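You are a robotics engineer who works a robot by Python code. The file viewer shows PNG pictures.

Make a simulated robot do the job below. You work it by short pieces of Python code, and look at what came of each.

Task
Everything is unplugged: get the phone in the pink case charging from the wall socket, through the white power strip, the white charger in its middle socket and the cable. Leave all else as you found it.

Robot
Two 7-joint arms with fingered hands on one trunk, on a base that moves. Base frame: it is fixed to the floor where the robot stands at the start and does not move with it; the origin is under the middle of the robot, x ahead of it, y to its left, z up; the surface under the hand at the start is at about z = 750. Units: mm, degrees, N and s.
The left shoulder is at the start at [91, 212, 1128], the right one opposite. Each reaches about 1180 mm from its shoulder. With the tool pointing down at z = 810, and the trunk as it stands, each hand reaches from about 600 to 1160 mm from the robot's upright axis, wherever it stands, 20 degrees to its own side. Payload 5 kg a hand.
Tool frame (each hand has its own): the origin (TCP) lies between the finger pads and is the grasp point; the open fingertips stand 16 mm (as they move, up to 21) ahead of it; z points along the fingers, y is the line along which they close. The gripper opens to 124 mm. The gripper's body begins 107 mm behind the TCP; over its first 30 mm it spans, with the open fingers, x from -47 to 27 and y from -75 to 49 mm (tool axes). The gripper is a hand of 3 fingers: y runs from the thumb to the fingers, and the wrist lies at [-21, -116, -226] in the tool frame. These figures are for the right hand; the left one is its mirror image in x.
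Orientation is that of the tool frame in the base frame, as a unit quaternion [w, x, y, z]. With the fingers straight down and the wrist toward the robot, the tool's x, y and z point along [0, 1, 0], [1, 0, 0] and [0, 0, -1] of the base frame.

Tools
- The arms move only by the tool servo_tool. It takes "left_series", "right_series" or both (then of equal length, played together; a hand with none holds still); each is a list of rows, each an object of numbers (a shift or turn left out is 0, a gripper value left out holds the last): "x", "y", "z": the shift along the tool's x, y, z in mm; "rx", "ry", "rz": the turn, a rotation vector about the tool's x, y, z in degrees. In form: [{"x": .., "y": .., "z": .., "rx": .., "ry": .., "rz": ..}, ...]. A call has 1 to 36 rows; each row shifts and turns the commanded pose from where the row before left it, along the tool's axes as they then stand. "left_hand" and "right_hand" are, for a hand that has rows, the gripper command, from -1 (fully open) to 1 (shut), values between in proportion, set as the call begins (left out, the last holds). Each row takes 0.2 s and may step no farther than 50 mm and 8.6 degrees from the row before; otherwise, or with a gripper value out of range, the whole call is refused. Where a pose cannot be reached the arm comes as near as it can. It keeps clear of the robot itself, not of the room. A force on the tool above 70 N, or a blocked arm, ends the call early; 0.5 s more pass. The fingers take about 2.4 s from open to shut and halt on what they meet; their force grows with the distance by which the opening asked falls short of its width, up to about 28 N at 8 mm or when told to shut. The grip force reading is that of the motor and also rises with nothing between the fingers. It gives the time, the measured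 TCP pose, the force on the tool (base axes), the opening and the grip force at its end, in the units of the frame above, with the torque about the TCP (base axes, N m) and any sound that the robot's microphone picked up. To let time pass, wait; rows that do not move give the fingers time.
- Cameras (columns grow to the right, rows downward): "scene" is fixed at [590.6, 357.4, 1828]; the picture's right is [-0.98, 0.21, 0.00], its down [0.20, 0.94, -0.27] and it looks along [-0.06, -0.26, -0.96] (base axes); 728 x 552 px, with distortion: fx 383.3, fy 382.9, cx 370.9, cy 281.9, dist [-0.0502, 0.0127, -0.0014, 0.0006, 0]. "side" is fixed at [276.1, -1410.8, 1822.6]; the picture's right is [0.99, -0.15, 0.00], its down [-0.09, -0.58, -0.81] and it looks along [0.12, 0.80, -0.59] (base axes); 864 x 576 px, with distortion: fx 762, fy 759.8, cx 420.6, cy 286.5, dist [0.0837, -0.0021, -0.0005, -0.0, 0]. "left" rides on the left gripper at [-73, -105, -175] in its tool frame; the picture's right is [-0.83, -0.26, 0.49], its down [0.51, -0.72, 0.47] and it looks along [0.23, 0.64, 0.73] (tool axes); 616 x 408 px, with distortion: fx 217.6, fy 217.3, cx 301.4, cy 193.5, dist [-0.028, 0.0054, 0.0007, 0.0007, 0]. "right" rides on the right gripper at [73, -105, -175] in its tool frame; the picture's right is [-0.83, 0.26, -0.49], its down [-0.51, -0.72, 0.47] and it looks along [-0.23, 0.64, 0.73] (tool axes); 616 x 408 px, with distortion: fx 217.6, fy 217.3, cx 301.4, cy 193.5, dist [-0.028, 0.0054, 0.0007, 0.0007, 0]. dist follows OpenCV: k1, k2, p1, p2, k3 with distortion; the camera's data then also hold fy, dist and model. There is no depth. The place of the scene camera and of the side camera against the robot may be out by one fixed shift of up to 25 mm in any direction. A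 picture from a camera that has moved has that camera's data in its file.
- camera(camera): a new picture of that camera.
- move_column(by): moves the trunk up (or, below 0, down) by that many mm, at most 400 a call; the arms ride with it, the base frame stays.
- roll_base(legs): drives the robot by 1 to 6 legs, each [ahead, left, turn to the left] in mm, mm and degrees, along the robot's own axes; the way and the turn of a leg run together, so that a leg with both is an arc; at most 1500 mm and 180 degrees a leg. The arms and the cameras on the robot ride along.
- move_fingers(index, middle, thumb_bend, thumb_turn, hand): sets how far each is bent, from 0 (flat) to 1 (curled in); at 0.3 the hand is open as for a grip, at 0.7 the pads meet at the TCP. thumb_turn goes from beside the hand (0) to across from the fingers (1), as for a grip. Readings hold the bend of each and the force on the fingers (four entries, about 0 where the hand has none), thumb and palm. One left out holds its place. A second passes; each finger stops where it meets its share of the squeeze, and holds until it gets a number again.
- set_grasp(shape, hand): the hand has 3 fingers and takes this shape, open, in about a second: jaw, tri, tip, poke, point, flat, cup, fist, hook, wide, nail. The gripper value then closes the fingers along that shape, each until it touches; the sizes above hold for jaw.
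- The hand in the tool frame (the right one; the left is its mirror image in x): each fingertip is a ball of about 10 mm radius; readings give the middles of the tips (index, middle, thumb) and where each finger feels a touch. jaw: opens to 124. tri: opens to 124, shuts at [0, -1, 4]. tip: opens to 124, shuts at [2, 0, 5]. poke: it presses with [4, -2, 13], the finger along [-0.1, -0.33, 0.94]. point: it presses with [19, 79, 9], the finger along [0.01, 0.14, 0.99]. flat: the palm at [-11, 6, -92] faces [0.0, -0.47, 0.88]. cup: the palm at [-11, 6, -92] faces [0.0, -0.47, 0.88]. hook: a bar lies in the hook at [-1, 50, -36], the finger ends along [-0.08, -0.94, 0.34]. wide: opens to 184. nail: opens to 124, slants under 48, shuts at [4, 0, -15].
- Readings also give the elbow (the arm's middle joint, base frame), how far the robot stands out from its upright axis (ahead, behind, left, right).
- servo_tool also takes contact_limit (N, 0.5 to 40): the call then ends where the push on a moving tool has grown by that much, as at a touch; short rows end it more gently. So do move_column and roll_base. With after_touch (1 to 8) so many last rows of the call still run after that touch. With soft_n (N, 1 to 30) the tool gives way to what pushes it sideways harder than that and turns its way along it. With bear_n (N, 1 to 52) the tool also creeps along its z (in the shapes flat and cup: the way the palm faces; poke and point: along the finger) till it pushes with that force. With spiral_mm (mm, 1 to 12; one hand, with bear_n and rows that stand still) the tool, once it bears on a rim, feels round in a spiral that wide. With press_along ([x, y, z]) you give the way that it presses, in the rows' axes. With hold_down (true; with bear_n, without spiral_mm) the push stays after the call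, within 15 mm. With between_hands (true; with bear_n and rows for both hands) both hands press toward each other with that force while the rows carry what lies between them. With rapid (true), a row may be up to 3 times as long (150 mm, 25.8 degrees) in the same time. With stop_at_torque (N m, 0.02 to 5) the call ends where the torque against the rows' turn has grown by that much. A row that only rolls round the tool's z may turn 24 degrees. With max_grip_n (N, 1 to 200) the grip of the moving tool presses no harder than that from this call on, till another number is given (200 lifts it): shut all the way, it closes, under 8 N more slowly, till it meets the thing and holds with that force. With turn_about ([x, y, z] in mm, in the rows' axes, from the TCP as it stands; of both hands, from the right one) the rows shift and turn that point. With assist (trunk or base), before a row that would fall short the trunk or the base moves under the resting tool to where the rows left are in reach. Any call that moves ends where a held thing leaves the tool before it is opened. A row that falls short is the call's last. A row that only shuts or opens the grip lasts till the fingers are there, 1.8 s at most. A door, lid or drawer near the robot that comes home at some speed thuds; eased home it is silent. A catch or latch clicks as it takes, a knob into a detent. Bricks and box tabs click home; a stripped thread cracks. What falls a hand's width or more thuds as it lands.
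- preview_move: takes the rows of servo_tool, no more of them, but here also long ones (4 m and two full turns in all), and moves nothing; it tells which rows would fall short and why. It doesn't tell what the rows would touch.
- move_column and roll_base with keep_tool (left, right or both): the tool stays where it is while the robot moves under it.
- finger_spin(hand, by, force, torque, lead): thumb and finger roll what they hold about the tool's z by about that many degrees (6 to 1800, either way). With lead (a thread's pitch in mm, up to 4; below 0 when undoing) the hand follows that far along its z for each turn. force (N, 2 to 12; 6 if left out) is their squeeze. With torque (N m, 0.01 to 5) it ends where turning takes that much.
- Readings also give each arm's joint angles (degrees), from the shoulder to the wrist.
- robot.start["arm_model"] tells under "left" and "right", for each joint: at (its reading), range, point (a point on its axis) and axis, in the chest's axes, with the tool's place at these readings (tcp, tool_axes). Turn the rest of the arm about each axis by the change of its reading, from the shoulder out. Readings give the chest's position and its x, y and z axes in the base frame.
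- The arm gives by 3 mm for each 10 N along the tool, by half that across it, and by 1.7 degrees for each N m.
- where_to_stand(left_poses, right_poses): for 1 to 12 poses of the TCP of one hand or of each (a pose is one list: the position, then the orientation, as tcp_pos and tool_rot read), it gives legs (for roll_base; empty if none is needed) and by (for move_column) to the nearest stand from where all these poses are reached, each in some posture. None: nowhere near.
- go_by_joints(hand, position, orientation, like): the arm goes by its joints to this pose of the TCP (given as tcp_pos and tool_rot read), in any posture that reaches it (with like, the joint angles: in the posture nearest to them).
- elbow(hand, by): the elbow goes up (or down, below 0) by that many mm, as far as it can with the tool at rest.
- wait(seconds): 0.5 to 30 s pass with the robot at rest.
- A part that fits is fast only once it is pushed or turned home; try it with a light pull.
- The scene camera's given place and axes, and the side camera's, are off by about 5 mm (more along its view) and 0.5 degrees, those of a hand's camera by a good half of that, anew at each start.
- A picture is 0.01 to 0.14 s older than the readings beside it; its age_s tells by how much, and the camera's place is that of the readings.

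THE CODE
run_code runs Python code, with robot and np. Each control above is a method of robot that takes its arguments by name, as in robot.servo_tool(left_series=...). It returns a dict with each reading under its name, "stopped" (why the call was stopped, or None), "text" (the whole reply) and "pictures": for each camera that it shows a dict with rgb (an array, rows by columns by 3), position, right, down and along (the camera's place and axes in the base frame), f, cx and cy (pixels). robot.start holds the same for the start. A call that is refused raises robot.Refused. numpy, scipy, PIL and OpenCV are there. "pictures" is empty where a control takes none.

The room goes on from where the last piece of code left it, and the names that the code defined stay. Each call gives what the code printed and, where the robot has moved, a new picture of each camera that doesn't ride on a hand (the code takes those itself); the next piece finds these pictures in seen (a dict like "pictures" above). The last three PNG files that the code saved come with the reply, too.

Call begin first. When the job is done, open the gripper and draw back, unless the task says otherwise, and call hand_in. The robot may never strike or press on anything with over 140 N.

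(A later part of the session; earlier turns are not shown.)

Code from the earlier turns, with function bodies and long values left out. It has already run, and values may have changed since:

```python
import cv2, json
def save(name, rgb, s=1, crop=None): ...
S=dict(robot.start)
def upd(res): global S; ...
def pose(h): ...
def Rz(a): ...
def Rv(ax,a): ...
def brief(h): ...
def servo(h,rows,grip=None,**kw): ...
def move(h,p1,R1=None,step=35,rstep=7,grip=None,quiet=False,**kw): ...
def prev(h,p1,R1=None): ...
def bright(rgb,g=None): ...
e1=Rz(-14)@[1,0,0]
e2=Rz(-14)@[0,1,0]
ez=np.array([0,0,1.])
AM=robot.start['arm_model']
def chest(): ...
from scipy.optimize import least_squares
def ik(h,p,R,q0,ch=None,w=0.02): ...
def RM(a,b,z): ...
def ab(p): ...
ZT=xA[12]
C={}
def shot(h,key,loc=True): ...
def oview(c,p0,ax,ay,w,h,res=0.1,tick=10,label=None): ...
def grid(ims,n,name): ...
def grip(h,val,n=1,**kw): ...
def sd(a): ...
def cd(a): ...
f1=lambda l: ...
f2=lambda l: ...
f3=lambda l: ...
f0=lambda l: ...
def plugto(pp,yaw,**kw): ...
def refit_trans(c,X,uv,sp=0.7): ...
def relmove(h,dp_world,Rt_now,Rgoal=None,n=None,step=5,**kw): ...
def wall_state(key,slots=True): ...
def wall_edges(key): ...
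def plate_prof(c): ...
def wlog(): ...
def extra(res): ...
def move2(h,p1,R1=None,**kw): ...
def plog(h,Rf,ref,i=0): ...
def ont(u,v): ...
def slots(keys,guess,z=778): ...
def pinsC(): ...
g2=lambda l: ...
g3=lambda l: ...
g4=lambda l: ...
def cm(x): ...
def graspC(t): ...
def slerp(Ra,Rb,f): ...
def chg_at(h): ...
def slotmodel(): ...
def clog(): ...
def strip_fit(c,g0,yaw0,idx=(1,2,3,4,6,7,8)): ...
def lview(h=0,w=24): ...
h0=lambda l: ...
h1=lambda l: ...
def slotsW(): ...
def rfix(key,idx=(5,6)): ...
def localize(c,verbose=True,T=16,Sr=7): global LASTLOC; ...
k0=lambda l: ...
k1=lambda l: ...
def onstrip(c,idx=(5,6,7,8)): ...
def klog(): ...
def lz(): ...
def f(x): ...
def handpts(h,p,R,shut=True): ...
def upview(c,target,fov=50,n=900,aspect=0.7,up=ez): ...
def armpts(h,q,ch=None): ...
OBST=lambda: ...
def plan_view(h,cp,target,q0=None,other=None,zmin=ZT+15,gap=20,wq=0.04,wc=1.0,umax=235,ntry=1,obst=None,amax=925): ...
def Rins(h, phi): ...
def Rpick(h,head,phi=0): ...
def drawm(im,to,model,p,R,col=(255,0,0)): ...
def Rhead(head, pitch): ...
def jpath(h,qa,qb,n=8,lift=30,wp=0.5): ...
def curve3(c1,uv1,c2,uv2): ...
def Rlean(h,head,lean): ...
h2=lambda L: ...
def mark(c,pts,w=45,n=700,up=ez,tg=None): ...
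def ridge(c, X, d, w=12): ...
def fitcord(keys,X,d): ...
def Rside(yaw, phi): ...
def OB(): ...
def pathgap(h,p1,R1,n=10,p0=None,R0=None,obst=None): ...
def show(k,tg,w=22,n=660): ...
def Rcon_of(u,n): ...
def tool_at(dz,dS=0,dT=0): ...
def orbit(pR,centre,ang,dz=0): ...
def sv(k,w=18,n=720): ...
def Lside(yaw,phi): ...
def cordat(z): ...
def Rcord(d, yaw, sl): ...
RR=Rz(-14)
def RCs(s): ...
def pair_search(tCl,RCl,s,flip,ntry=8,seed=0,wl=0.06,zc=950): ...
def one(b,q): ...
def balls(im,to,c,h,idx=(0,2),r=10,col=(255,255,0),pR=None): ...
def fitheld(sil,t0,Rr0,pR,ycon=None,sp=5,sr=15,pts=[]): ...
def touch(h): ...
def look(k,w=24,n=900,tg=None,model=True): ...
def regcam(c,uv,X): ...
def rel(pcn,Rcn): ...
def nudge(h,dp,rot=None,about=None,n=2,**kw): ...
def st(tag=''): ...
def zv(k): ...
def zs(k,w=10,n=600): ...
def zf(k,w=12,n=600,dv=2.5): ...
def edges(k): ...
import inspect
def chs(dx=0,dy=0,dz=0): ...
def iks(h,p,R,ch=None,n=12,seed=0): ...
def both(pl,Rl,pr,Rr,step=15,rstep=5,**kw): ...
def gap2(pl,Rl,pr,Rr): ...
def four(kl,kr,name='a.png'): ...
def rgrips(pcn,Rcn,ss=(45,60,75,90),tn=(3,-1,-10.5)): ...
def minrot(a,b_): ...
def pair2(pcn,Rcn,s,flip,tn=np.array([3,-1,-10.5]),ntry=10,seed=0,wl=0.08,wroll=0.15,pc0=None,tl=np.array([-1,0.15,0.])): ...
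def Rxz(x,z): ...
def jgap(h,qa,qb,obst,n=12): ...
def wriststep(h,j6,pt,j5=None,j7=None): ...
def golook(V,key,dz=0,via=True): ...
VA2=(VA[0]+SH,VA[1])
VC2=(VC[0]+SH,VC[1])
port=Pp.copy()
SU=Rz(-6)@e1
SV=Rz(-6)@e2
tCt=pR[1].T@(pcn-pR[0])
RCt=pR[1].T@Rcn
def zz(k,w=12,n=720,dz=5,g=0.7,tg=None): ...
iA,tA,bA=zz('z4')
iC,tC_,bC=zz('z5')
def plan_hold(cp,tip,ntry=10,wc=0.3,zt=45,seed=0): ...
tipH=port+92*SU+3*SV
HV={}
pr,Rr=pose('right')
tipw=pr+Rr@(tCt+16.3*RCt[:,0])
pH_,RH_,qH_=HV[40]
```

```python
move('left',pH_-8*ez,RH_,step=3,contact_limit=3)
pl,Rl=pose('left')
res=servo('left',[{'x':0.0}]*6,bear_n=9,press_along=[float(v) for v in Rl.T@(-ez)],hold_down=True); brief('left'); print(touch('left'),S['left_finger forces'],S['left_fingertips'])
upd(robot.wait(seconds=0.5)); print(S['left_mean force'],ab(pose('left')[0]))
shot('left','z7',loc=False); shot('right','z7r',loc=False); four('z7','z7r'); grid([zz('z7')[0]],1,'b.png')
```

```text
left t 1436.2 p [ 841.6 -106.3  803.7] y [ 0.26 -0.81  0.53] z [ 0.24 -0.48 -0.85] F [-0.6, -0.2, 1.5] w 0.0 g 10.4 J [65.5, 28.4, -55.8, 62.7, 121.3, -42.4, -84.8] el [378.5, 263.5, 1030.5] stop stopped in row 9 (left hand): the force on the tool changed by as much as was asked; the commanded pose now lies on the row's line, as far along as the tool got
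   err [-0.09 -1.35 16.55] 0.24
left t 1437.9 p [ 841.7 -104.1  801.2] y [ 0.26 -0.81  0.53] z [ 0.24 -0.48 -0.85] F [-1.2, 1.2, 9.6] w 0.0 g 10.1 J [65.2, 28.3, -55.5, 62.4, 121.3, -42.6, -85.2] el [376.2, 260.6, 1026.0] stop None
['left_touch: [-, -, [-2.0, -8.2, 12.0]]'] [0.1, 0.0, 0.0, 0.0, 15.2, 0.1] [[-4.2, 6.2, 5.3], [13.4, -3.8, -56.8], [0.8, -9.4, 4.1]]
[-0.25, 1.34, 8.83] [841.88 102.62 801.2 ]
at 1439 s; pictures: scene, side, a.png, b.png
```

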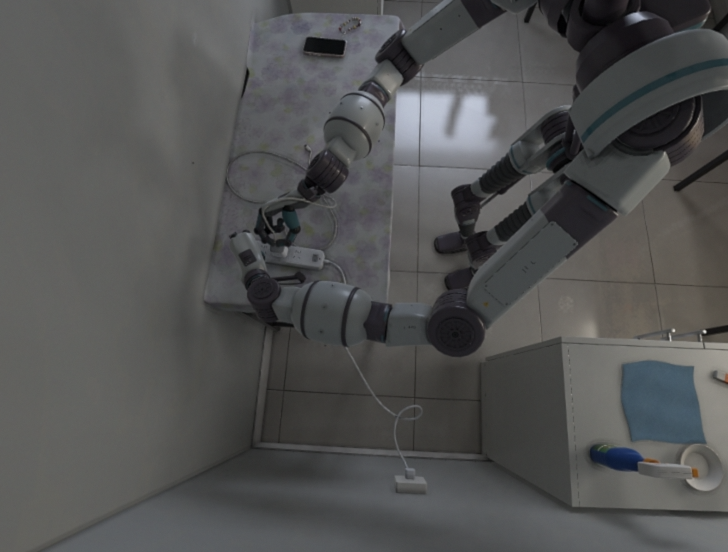

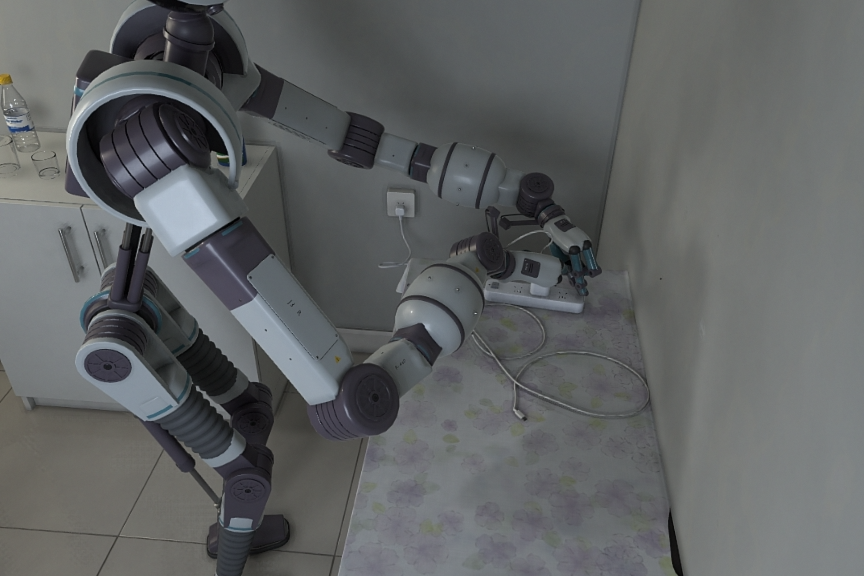

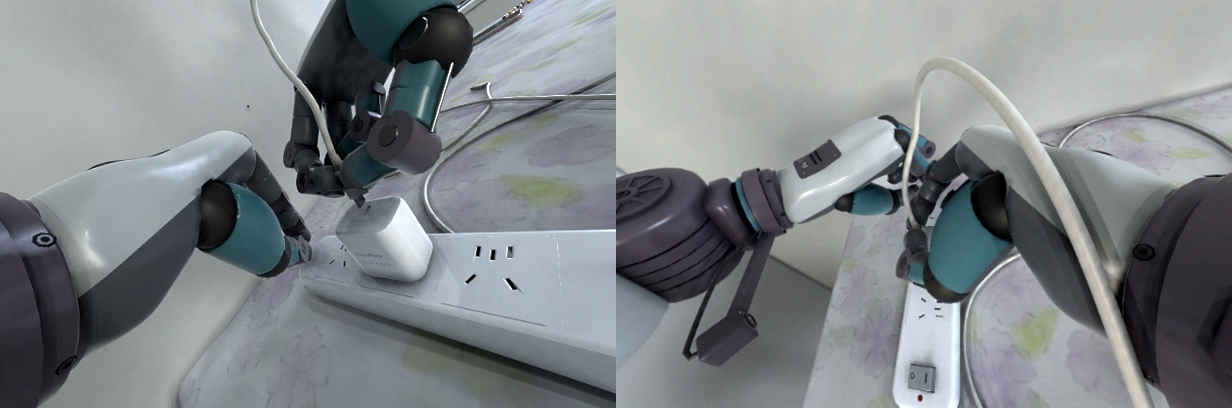

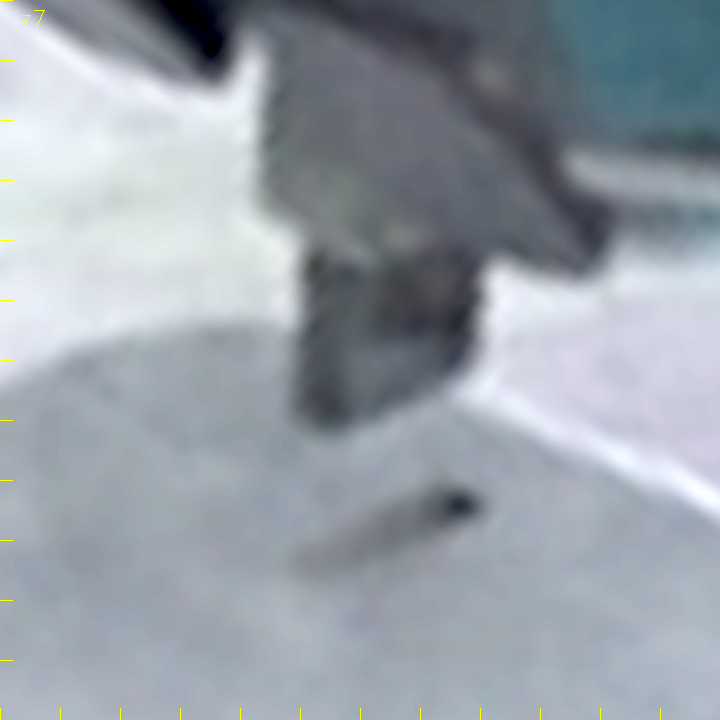

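```python
zref=pose('right')[0].copy()
def stv(key,tag=''):
    upd(robot.wait(seconds=0.5)); d=pose('right')[0]-zref; F=np.array(S['right_mean force']); 
    print(key,tag,'dS %.1f dV %.1f dz %.1f'%(d@SU,d@SV,d[2]),'F S %.1f V %.1f z %.1f'%(F@SU,F@SV,F[2]),touch('right'),S['right_fingertips'][0],S['right_fingertips'][2],'L',S['left_mean force'])
    shot('left',key,loc=False); return zz(key,w=14,n=560,dz=6)[0]
ims=[stv('a0')]
nudge('right',-3*ez,Rv(SU,-2),about=pose('right')[0]+pose('right')[1]@(tCt+16.3*RCt[:,0]),n=3); ims.append(stv('a1'))
nudge('right',-4*ez,n=8,contact_limit=2); print(S['stopped']); ims.append(stv('a2'))
grid(ims,3,'a.png')
```

```text
a0  dS 0.1 dV 0.0 dz 0.2 F S 0.1 V -0.2 z -0.3 ['right_touch: [[6.6, -0.3, -14.5], -, [7.1, -5.5, -15.9]]'] [10.1, 7.5, -14.8] [5.3, -12.7, -16.4] L [-1.11, 1.18, 8.37]
a1  dS 1.7 dV 1.4 dz -4.1 F S 0.0 V 0.1 z 0.3 ['right_touch: [[7.0, 0.8, -15.1], -, [6.1, -4.4, -16.4]]'] [10.1, 7.5, -14.8] [5.3, -12.7, -16.4] L [-0.73, 0.82, 8.05]
stopped in row 5 (right hand): the force on the tool changed by as much as was asked; the commanded pose now lies on the row's line, as far along as the tool got
a2  dS 2.4 dV 1.7 dz -4.8 F S -0.0 V -0.2 z -0.1 ['right_touch: [[7.9, 0.0, -15.3], -, [6.8, -4.7, -15.9]]'] [8.5, 6.7, -14.6] [5.3, -12.7, -16.4] L [-0.64, 1.43, 8.54]
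at 1448 s; pictures: scene, side, a.png
```

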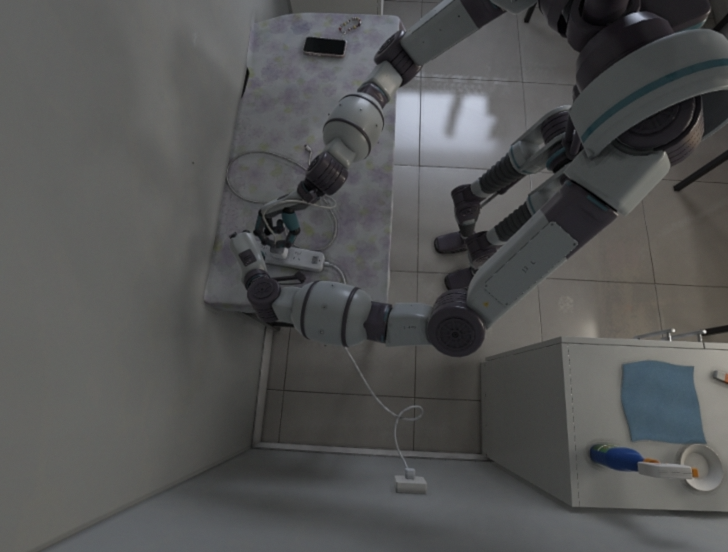

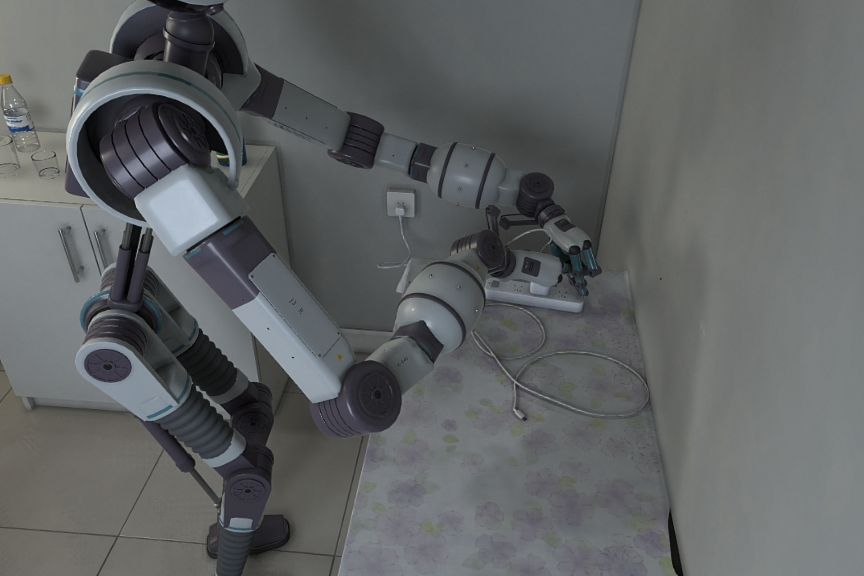

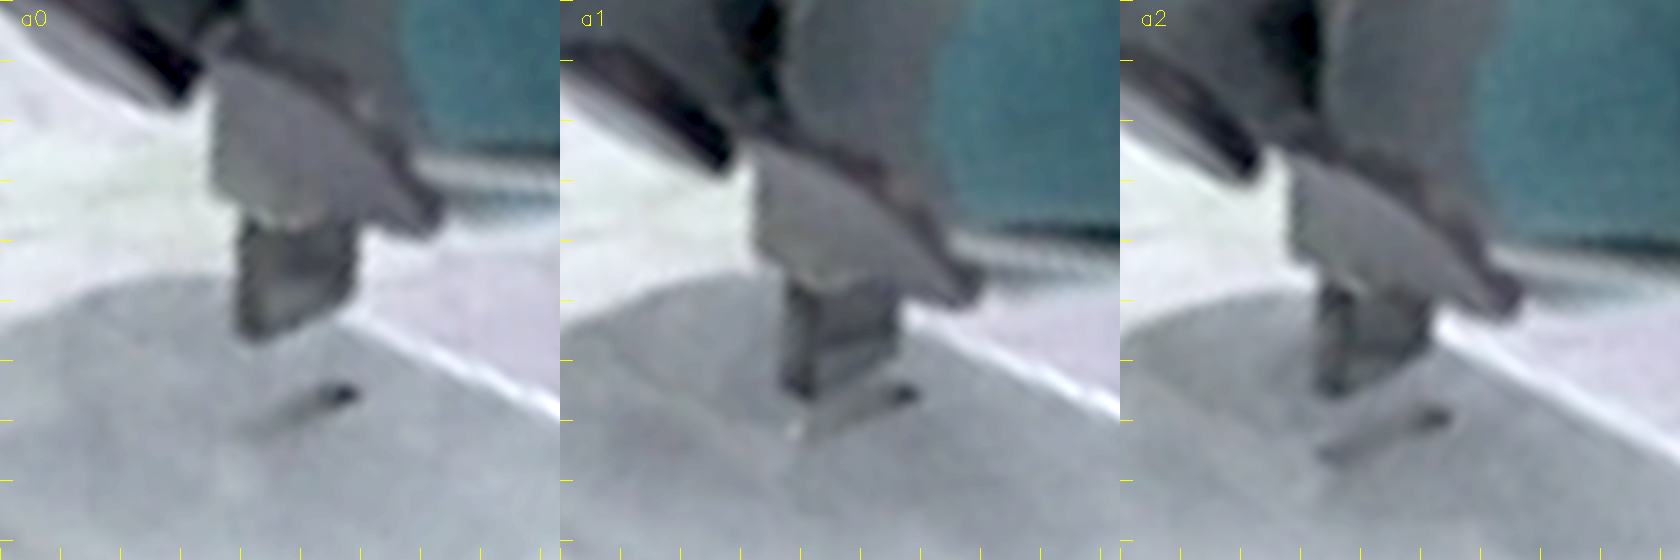

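```python
def flow(k1,k2,boxes):
    g1=cv2.cvtColor(C[k1]['rgb'],cv2.COLOR_RGB2GRAY).astype(np.float32); g2=cv2.cvtColor(C[k2]['rgb'],cv2.COLOR_RGB2GRAY).astype(np.float32)
    for nm,(x0,y0,x1,y1) in boxes.items():
        T=g1[y0:y1,x0:x1]; A=g2[y0-12:y1+12,x0-12:x1+12]; r=cv2.matchTemplate(cv2.resize(A,None,fx=5,fy=5,interpolation=cv2.INTER_CUBIC),cv2.resize(T,None,fx=5,fy=5,interpolation=cv2.INTER_CUBIC),cv2.TM_CCOEFF_NORMED)
        _,m,_,l=cv2.minMaxLoc(r); print('  ',nm,(np.array(l)/5-12).round(1),round(m,2),end=';')
    print()
BX={'table':(200,330,300,390),'wall':(235,92,262,118),'near slots':(460,240,530,298),'far slots':(325,245,350,270),'charger':(375,235,430,285),'tableR':(500,165,600,215)}
for a_,b_ in (('z7','a0'),('a0','a1'),('a1','a2')): print(a_,b_,ab(C[b_]['position']).round(1)); flow(a_,b_,BX)
grid([cv2.resize(bright(C[k]['rgb'])[110:300,280:540],None,fx=3.5,fy=3.5,interpolation=cv2.INTER_CUBIC) for k in ('a1','a2')],2,'a.png')
```

```text
z7 a0 [671.9 203.5 887.2]
   table [0. 0.] 0.99;   wall [0. 0.] 0.98;   near slots [0. 0.] 1.0;   far slots [0. 0.] 0.99;   charger [0. 0.] 1.0;   tableR [0.2 0. ] 0.98;
a0 a1 [671.9 203.5 887.2]
   table [0. 0.] 0.99;   wall [0. 0.] 0.97;   near slots [0. 0.] 1.0;   far slots [0. 0.] 0.99;   charger [0. 0.] 1.0;   tableR [0. 0.] 0.97;
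a1 a2 [671.9 203.6 887.3]
   table [0.2 0. ] 0.99;   wall [0. 0.] 0.98;   near slots [0.6 7.6] 0.84;   far slots [-1.  2.] 0.87;   charger [-0.6  4.8] 0.99;   tableR [0. 0.] 0.97;
at 1448 s; pictures: a.png
```

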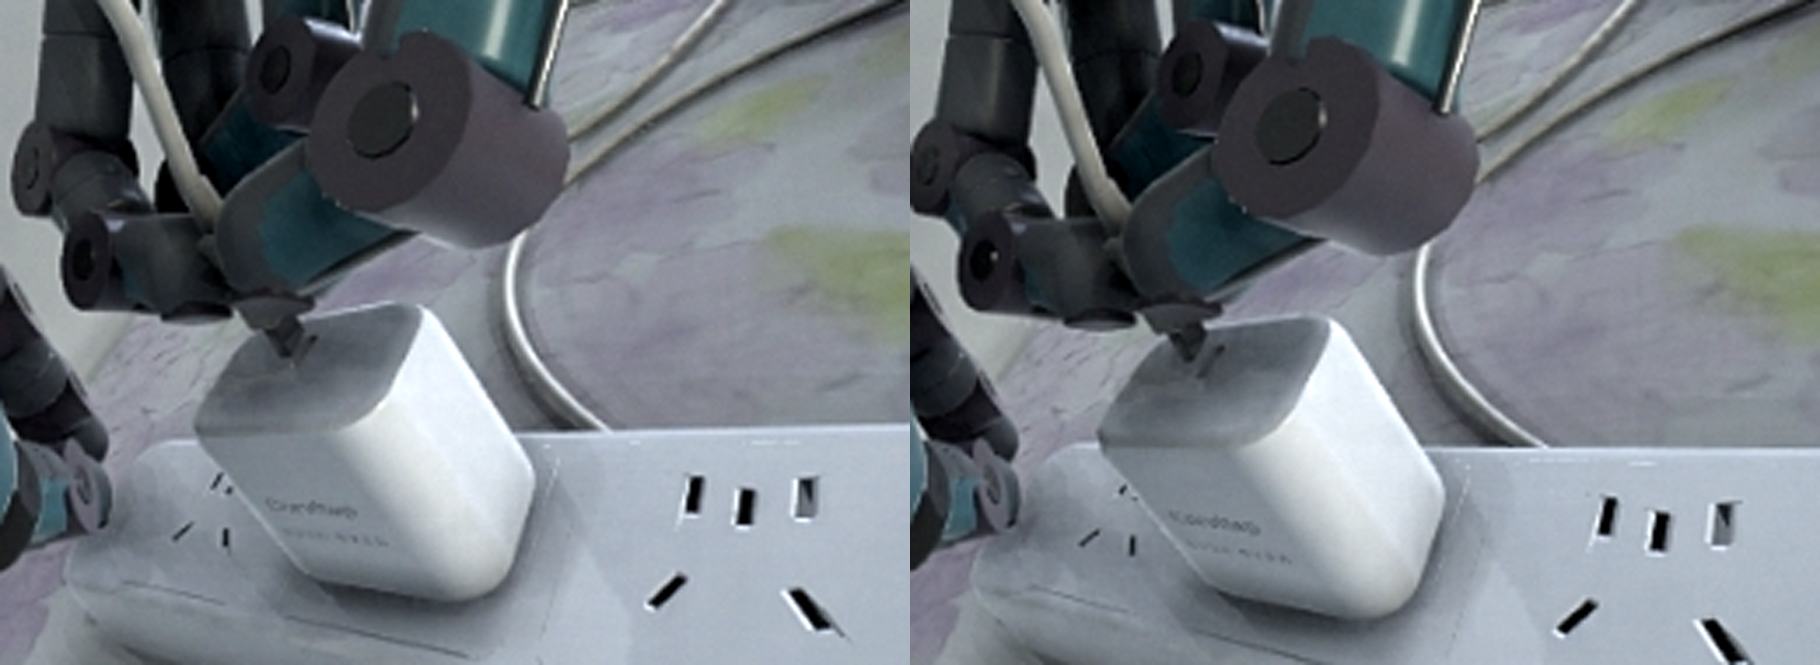

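```python
move('left',pose('left')[0]+30*ez,step=5,quiet=True)
SU=Rz(-7.9)@e1; SV=Rz(-7.9)@e2; port=port+3*SV; cc=port-15*ez+4*SV
VA3=(VA2[0]+RM(14,0,0),VA2[1]); VC3=(VC2[0]+RM(0,5,0),VC2[1])
move('left',VA3[0]+RM(-10,20,30),VA3[1],step=15,rstep=5,quiet=True)
golook(VA3,'a3',dz=5); golook(VC3,'a4',dz=8)
iA,tA,bA=zz('a3'); iC,tC_,bC=zz('a4'); grid([iA,iC],2,'a.png')
for k in ('a3','a4'):
    d=C[k]['position']-port; print(k,'d %.0f az %.1f el %.1f'%(np.linalg.norm(d),np.degrees(np.arctan2(-d@SU,d@SV)),np.degrees(np.arcsin(d[2]/np.linalg.norm(d)))))
```

```text
path gap 67 zmin 797 amax 935 rot 0
a3 [  72.   20.  -51.   45.  118.  -55. -113.] None [-0.16, 0.22, -0.22]
path gap 62 zmin 781 amax 933 rot 40
a4 [ 67.  36. -64.  76.  52. -18. -18.] None [-0.3, 0.17, 0.15]
a3 d 157 az 8.8 el 23.4
a4 d 121 az 49.4 el 31.6
at 1458 s; pictures: scene, side, a.png
```

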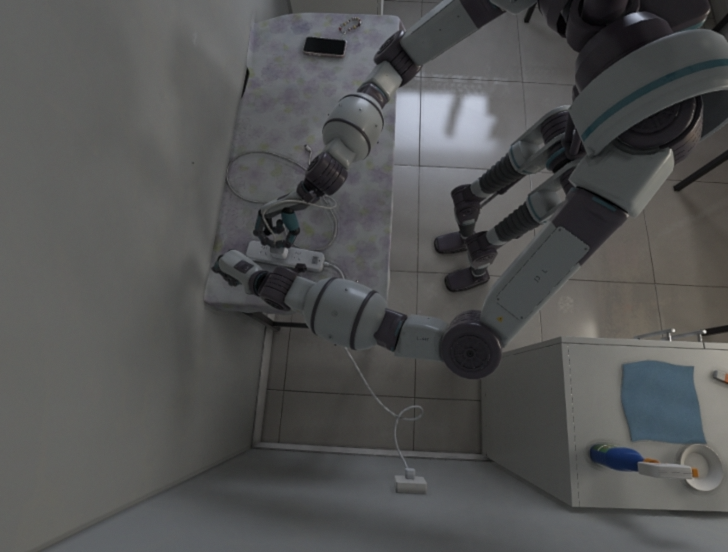

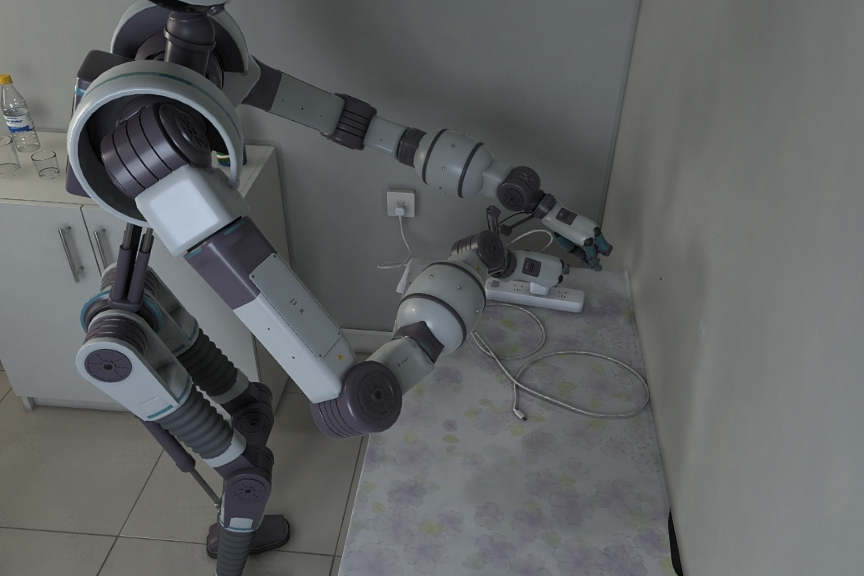

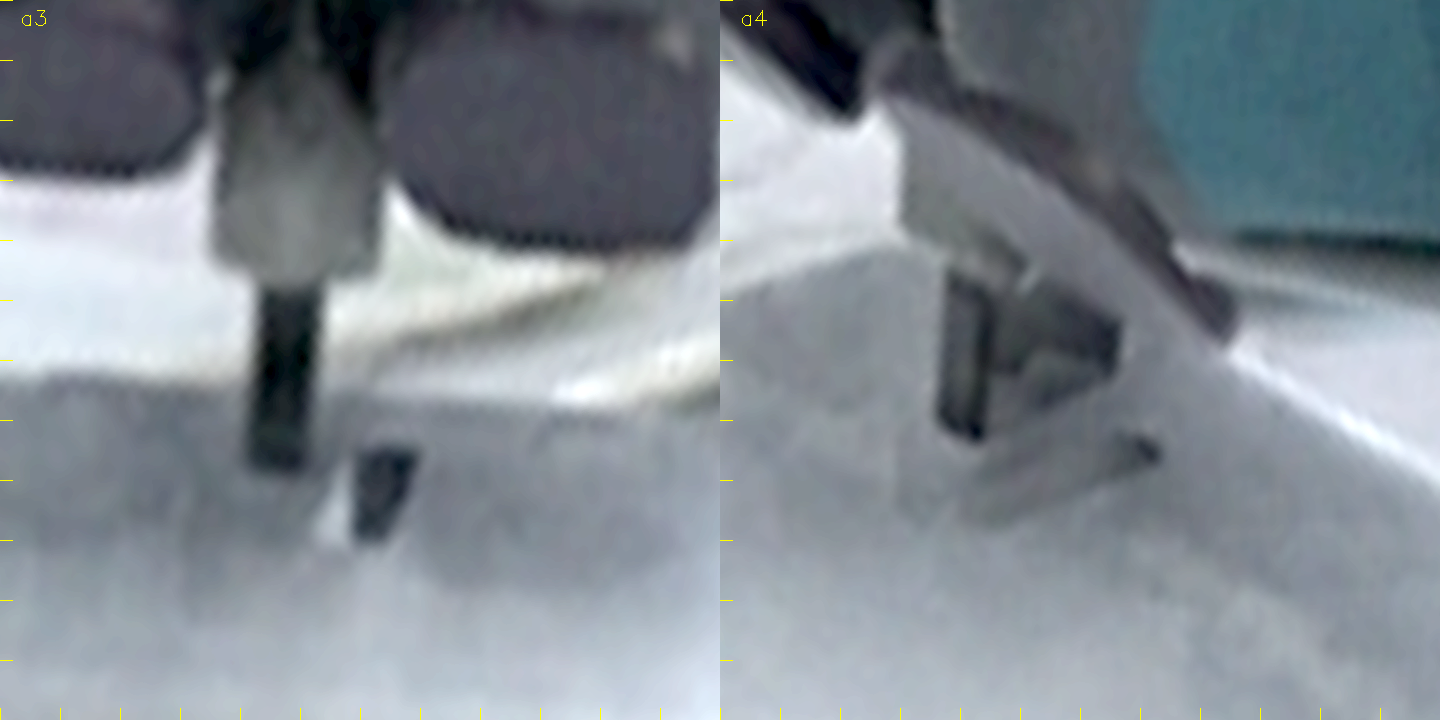

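```python
print(S['right_fingertips'],touch('right'))
def tipw():
    p,R=pose('right'); return p+R@(tCt+16.3*RCt[:,0])
nudge('right',-2.6*SU-0.3*SV+1.0*ez,Rz(-7.5)@Rv(SV,2.5),about=tipw(),n=5); upd(robot.wait(seconds=0.5)); print(S['right_fingertips'],touch('right'))
for d_,el in ((100,18),(115,20),(130,20)):
    V_=plan_view('left',port+d_*(cd(el)*SV+sd(el)*ez),port+6*ez,ntry=10,wq=0.03,zmin=ZT+20,gap=15); print((RR.T@V_[1]).round(2).T)
    globals()['VS%d'%d_]=V_
```

```text
[[10.3, 7.5, -15.1], [-12.3, -3.0, -70.5], [5.3, -12.7, -16.4]] ['right_touch: [[9.6, -0.1, -15.5], -, [8.4, -5.7, -15.9]]']
[[10.3, 7.5, -15.1], [-12.3, -3.0, -70.5], [5.3, -12.7, -16.4]] ['right_touch: [[9.3, 0.1, -14.3], -, [7.7, -4.8, -15.6]]']
left cost 7 camerr [-0.  0. -0.] tcp [903.  47. 818.] q [ 86.  18. -95.  38.  -8.  56.  39.] gap 34 zmin 796 el [ 418.  283. 1124.] uv [422.  69.]
[[ 0.85  0.18  0.49]
 [-0.1  -0.86  0.5 ]
 [ 0.52 -0.47 -0.71]]
left cost 5 camerr [-0.  0.  0.] tcp [874.  34. 879.] q [  93.   26. -109.   57.   10.   53.   -1.] gap 15 zmin 844 el [ 402.  346. 1181.] uv [382.  77.]
[[ 0.49 -0.03  0.87]
 [-0.49 -0.84  0.25]
 [ 0.72 -0.55 -0.43]]
left cost 5 camerr [-0.  0.  0.] tcp [876.  48. 873.] q [  97.   25. -116.   56.   15.   54.   -3.] gap 15 zmin 849 el [ 412.  343. 1203.] uv [371.  78.]
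[[ 0.5  -0.07  0.86]
 [-0.48 -0.85  0.21]
 [ 0.72 -0.52 -0.46]]
at 1462 s; pictures: scene, side
```

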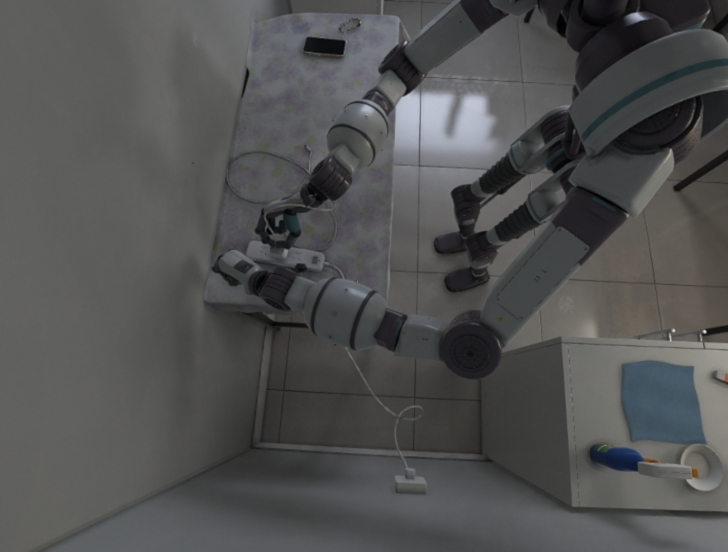

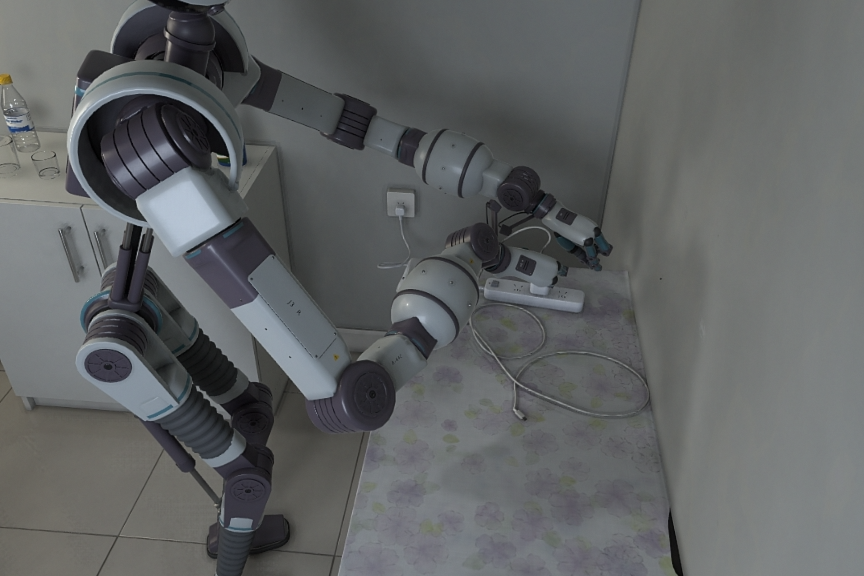

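```python
grip('right',1.0,n=1,max_grip_n=13); upd(robot.wait(seconds=0.5)); print(S['right_fingertips'],touch('right'),S['right_finger forces'])
shot('left','a5',loc=False)
VS=(VS100[0],VS100[1]); print(ik('left',VS[0],VS[1],[65,16,-35,45,115,-60,-115]))
move('left',VA2[0]+RM(0,20,35),VA2[1],step=15,rstep=5,quiet=True); brief('left')
upd(robot.elbow(hand='left',by=-50)); brief('left')
pathgap('left',VS[0]+15*ez,VS[1]); prev('left',VS[0]+15*ez,VS[1]);
```

```text
[[10.3, 7.5, -15.1], [-12.3, -3.0, -70.5], [5.3, -12.7, -16.4]] ['right_touch: [[8.2, 0.2, -14.8], -, [7.2, -4.6, -16.2]]'] [13.4, 0.0, 0.1, 0.0, 13.3, 0.1]
(array([  69.8 ,   10.96,  -38.72,   38.17,  112.57,  -67.57, -124.89]), np.float64(0.004585726879317226))
left t 1467.9 p [912.2 -69.  849.6] y [-0.1  -0.9   0.42] z [ 0.43 -0.42 -0.8 ] F [-0.2, -0.1, -0.2] w 0.0 g 10.1 J [73.3, 25.0, -54.5, 50.6, 121.8, -54.4, -110.8] el [421.4, 241.2, 1068.0] stop None
left t 1469.3 p [909.7 -68.3 850.8] y [-0.1  -0.9   0.42] z [ 0.43 -0.42 -0.8 ] F [-0.4, -0.4, 0.3] w 0.0 g 10.5 J [66.9, 18.7, -32.8, 50.5, 100.7, -63.1, -106.8] el [406.5, 199.4, 1028.7] stop None
path gap 41 zmin 811 amax 925 rot 14
every row is in reach
left fingertips at the last pose, as now bent (base frame): [[885.0, -179.0, 829.0], [879.0, -136.0, 877.0], [894.0, -166.0, 824.0]]
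at 1470 s; pictures: scene, side
```

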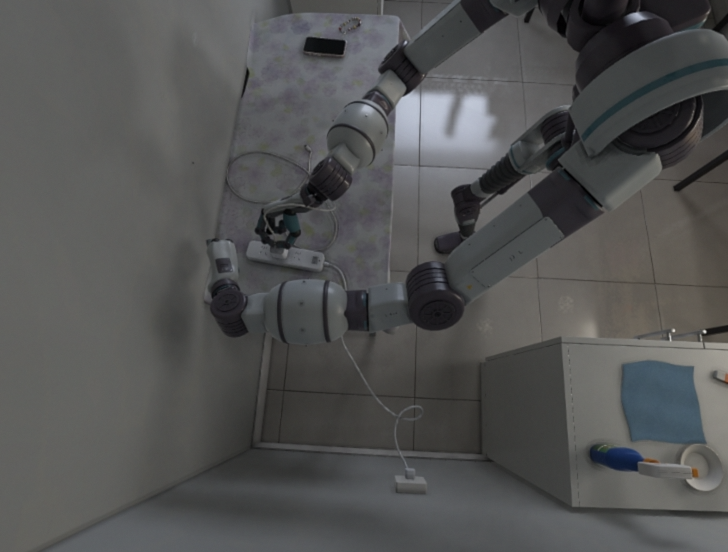

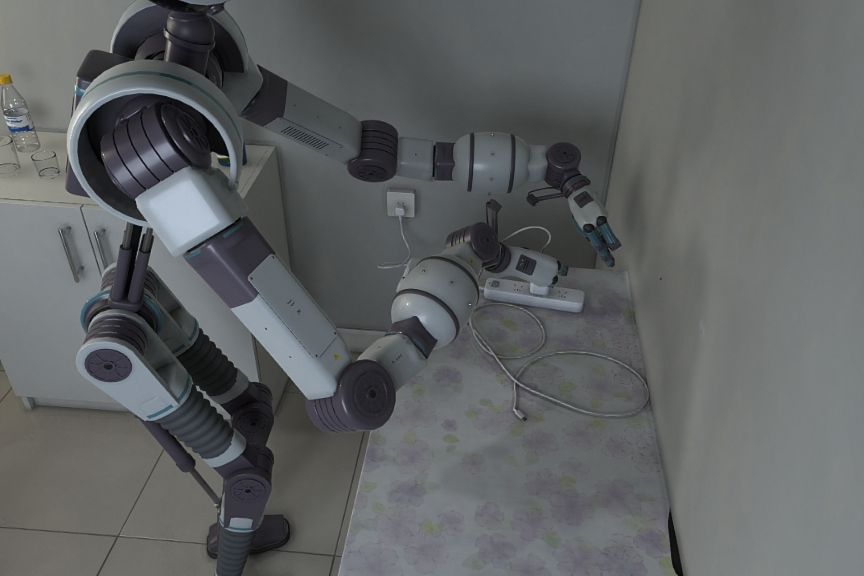

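```python
move('left',VS[0]+15*ez,VS[1],step=10,rstep=3,quiet=True,contact_limit=4); print(S['stopped'])
golook(VS,'a6',dz=4)
def azel(k):
    d=C[k]['position']-port; print(k,'d %.0f az %.1f el %.1f'%(np.linalg.norm(d),np.degrees(np.arctan2(-d@SU,d@SV)),np.degrees(np.arcsin(d[2]/np.linalg.norm(d)))))
azel('a6'); grid([zz('a6')[0],zz('a5')[0]],2,'a.png'); save('b.png',bright(C['a6']['rgb']),2)
```

```text
None
path gap 35 zmin 800 amax 925 rot 0
a6 [  68.    9.  -30.   39.  104.  -70. -123.] None [0.17, 0.02, -0.06]
a6 d 100 az 0.8 el 21.5
at 1478 s; pictures: scene, side, a.png, b.png
```

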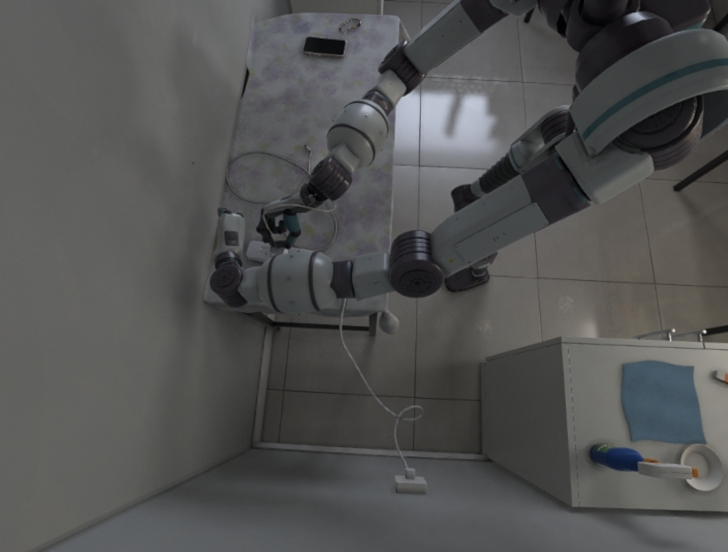

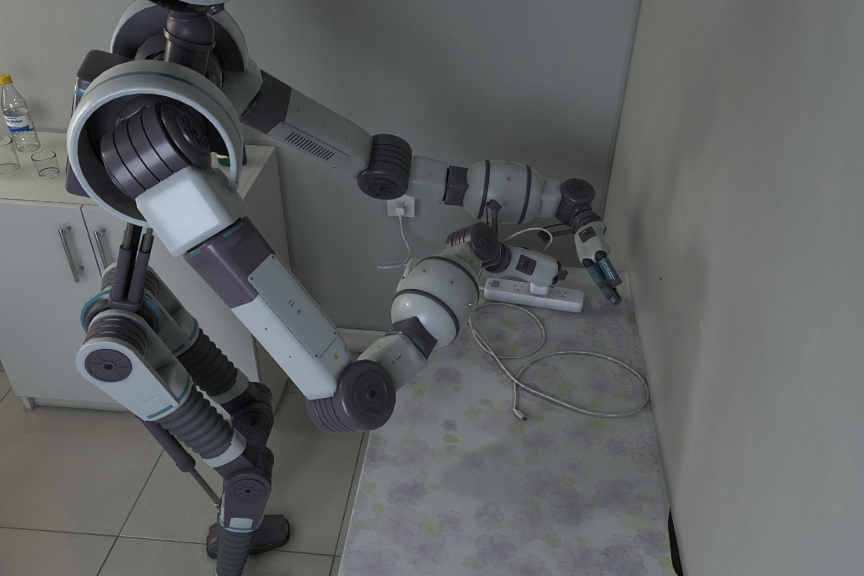

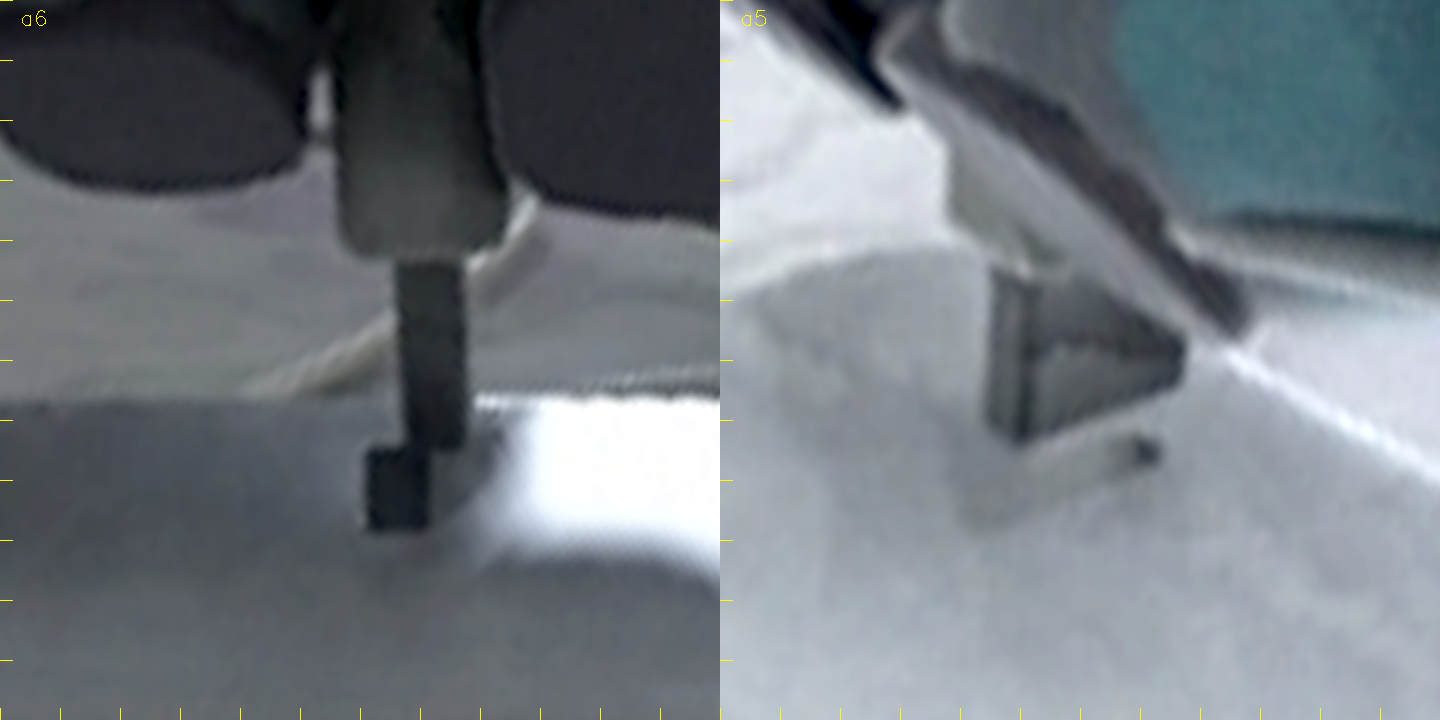

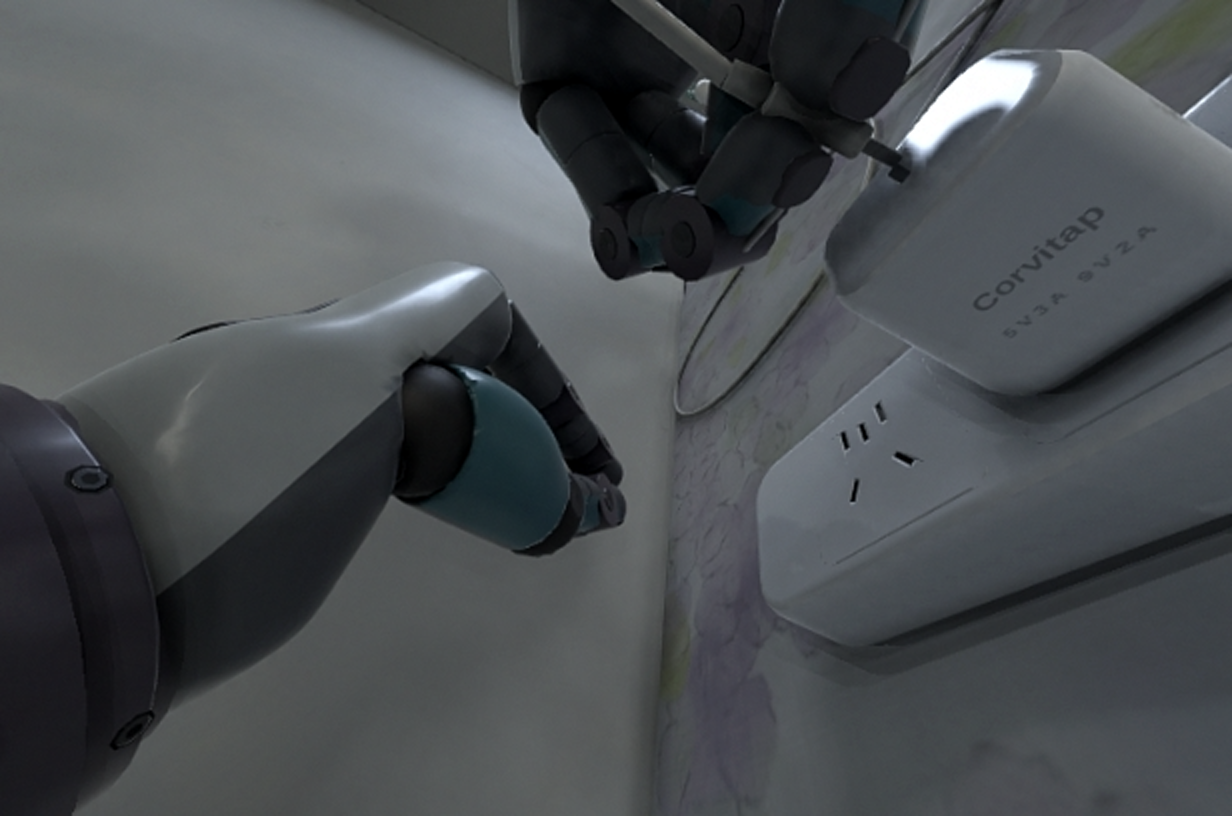

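```python
zref=pose('right')[0].copy()
def stv(key,tag='',w=10,n=600,dz=4):
    upd(robot.wait(seconds=0.5)); d=pose('right')[0]-zref; F=np.array(S['right_mean force']); 
    print(key,tag,'dS %.1f dV %.1f dz %.1f'%(d@SU,d@SV,d[2]),'F S %.1f V %.1f z %.1f'%(F@SU,F@SV,F[2]),touch('right'),S['right_fingertips'][0],S['right_fingertips'][2])
    shot('left',key,loc=False); return zz(key,w=w,n=n,dz=dz)[0]
ims=[stv('b0')]
nudge('right',1.2*SU-1.0*SV-0.5*ez,Rv(SV,-1.5),about=tipw(),n=3); ims.append(stv('b1'))
nudge('right',-1.0*ez,n=2); ims.append(stv('b2'))
grid(ims,3,'a.png')
```

```text
b0  dS 0.0 dV 0.0 dz 0.0 F S 0.2 V 0.1 z -0.1 ['right_touch: [[5.3, -0.5, -13.8], -, [4.4, -5.1, -16.2]]'] [6.3, 6.9, -14.4] [4.9, -12.8, -15.7]
b1  dS -0.8 dV -0.7 dz 0.0 F S -0.0 V 0.3 z 0.1 ['right_touch: [[4.4, 0.1, -13.4], -, [4.9, -5.1, -15.8]]'] [6.3, 6.9, -14.4] [2.8, -13.0, -15.3]
b2  dS -1.0 dV -1.6 dz -1.5 F S -0.2 V 0.1 z 0.2 ['right_touch: [[5.3, -0.3, -13.5], -, [4.6, -5.5, -14.9]]'] [6.5, 7.4, -13.8] [2.8, -13.0, -15.3]
at 1486 s; pictures: scene, side, a.png
```

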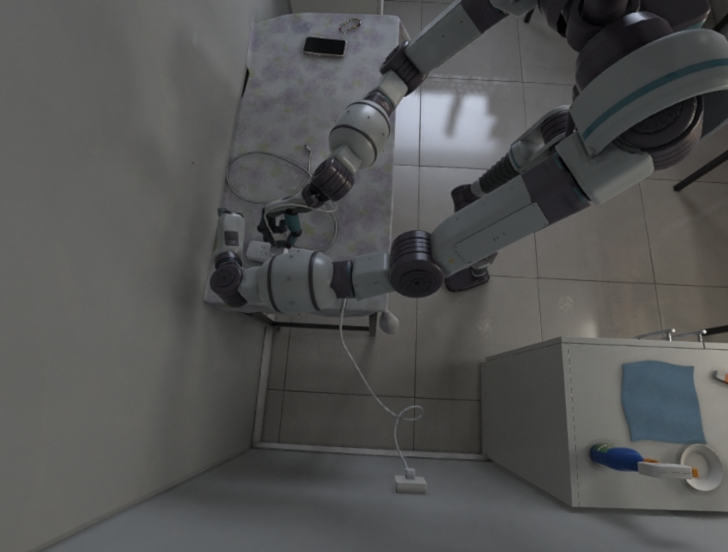

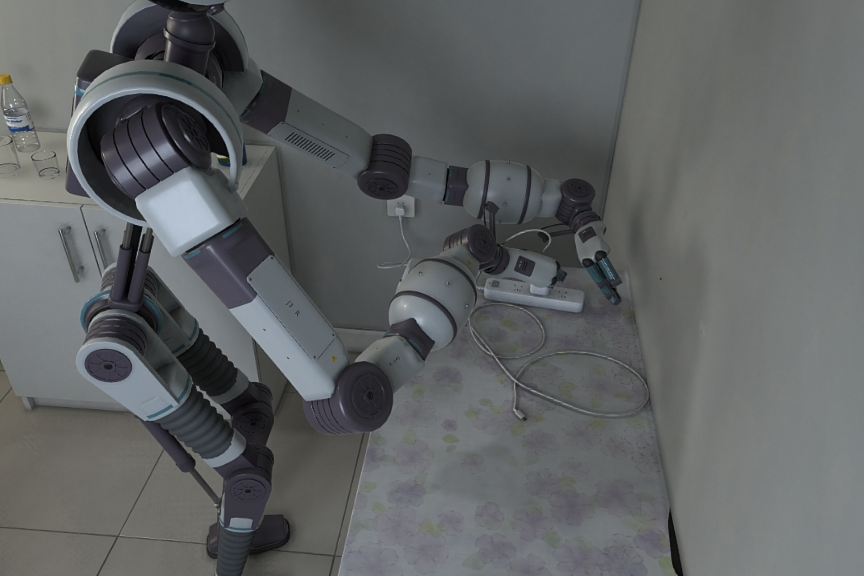

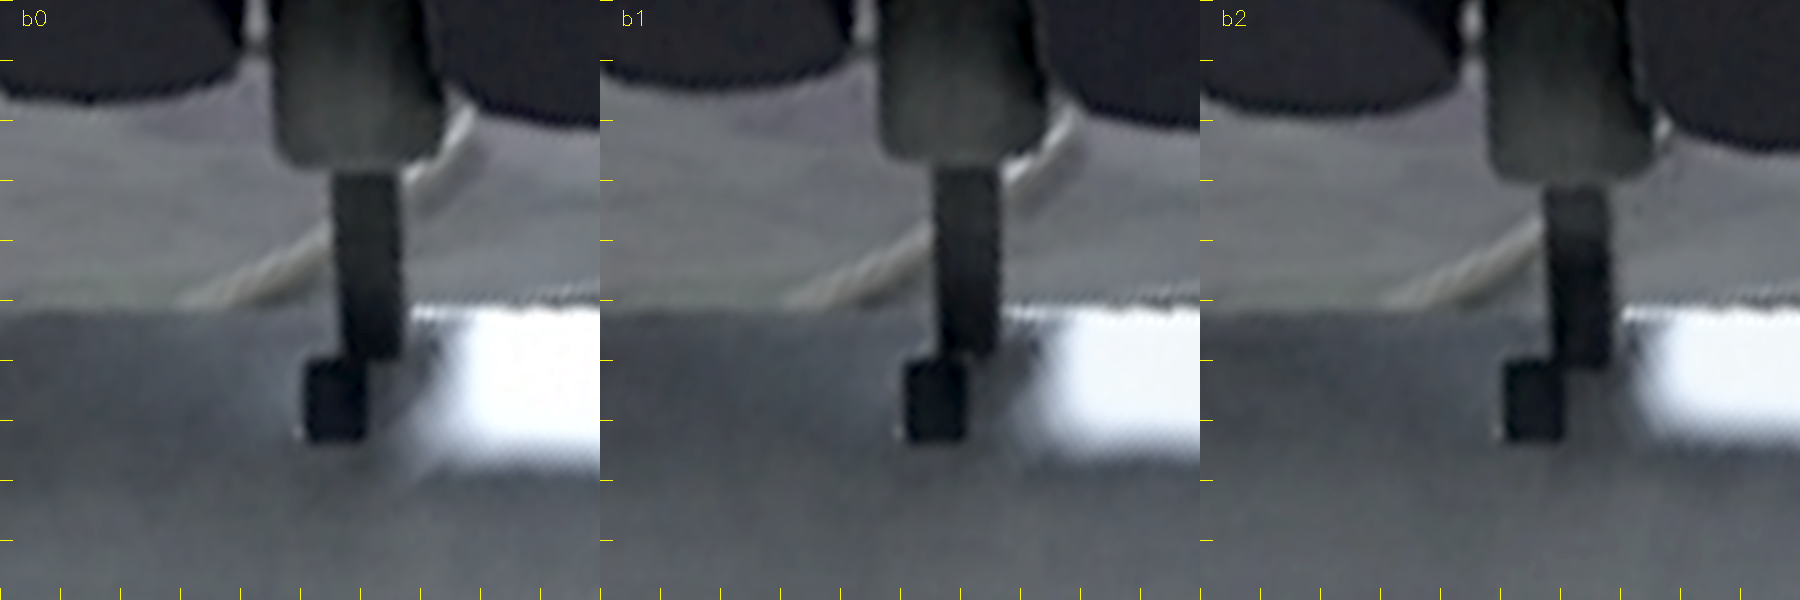

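```python
nudge('right',1.5*ez,n=2)
im=oview(C['y3'],RM(747,107.5,779.55),-Rz(-6)@e2,-Rz(-6)@e1,120,260,res=0.4,tick=10); im2=oview(C['y2'],RM(747,107.5,779.55),-Rz(-6)@e2,-Rz(-6)@e1,120,260,res=0.4,tick=10)
for I in (im,im2): cv2.line(I,(150,0),(150,650),(255,0,0),1); cv2.line(I,(0,325),(300,325),(255,0,0),1)
grid([im,im2],2,'a.png')
for s_,v_ in ((48,8),(60,8)):
    t_=port+s_*SU+v_*SV; t_[2]=779.55+14
    for az in (45,60): HV[s_,az]=plan_hold(port+165*(cd(22)*(-sd(az)*SU+cd(az)*SV)+sd(22)*ez),t_,wc=0.15,zt=40)
```

```text
cost 58 q [ 61.  19. -32.  49. 108. -69. -67.] tcp [805. 117. 797.] z [ 0.02 -0.64 -0.77] y [ 0.63 -0.59  0.51] cam d 181 az 33 el 28 uv [354. 211.] gap 8 amax 856
cost 99 q [ 58.  21. -31.  55. 107. -63. -65.] tcp [806. 118. 798.] z [ 0.09 -0.63 -0.78] y [ 0.65 -0.55  0.52] cam d 178 az 39 el 28 uv [352. 210.] gap 8 amax 855
cost 17 q [ 59.  20. -31.  52. 108. -65. -70.] tcp [812. 114. 799.] z [ 0.1  -0.62 -0.78] y [ 0.6  -0.58  0.55] cam d 173 az 36 el 27 uv [356. 209.] gap 11 amax 860
cost 49 q [ 56.  21. -31.  58. 106. -60. -68.] tcp [813. 115. 799.] z [ 0.16 -0.59 -0.79] y [ 0.62 -0.56  0.55] cam d 169 az 42 el 27 uv [353. 210.] gap 9 amax 859
at 1488 s; pictures: scene, side, a.png
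```

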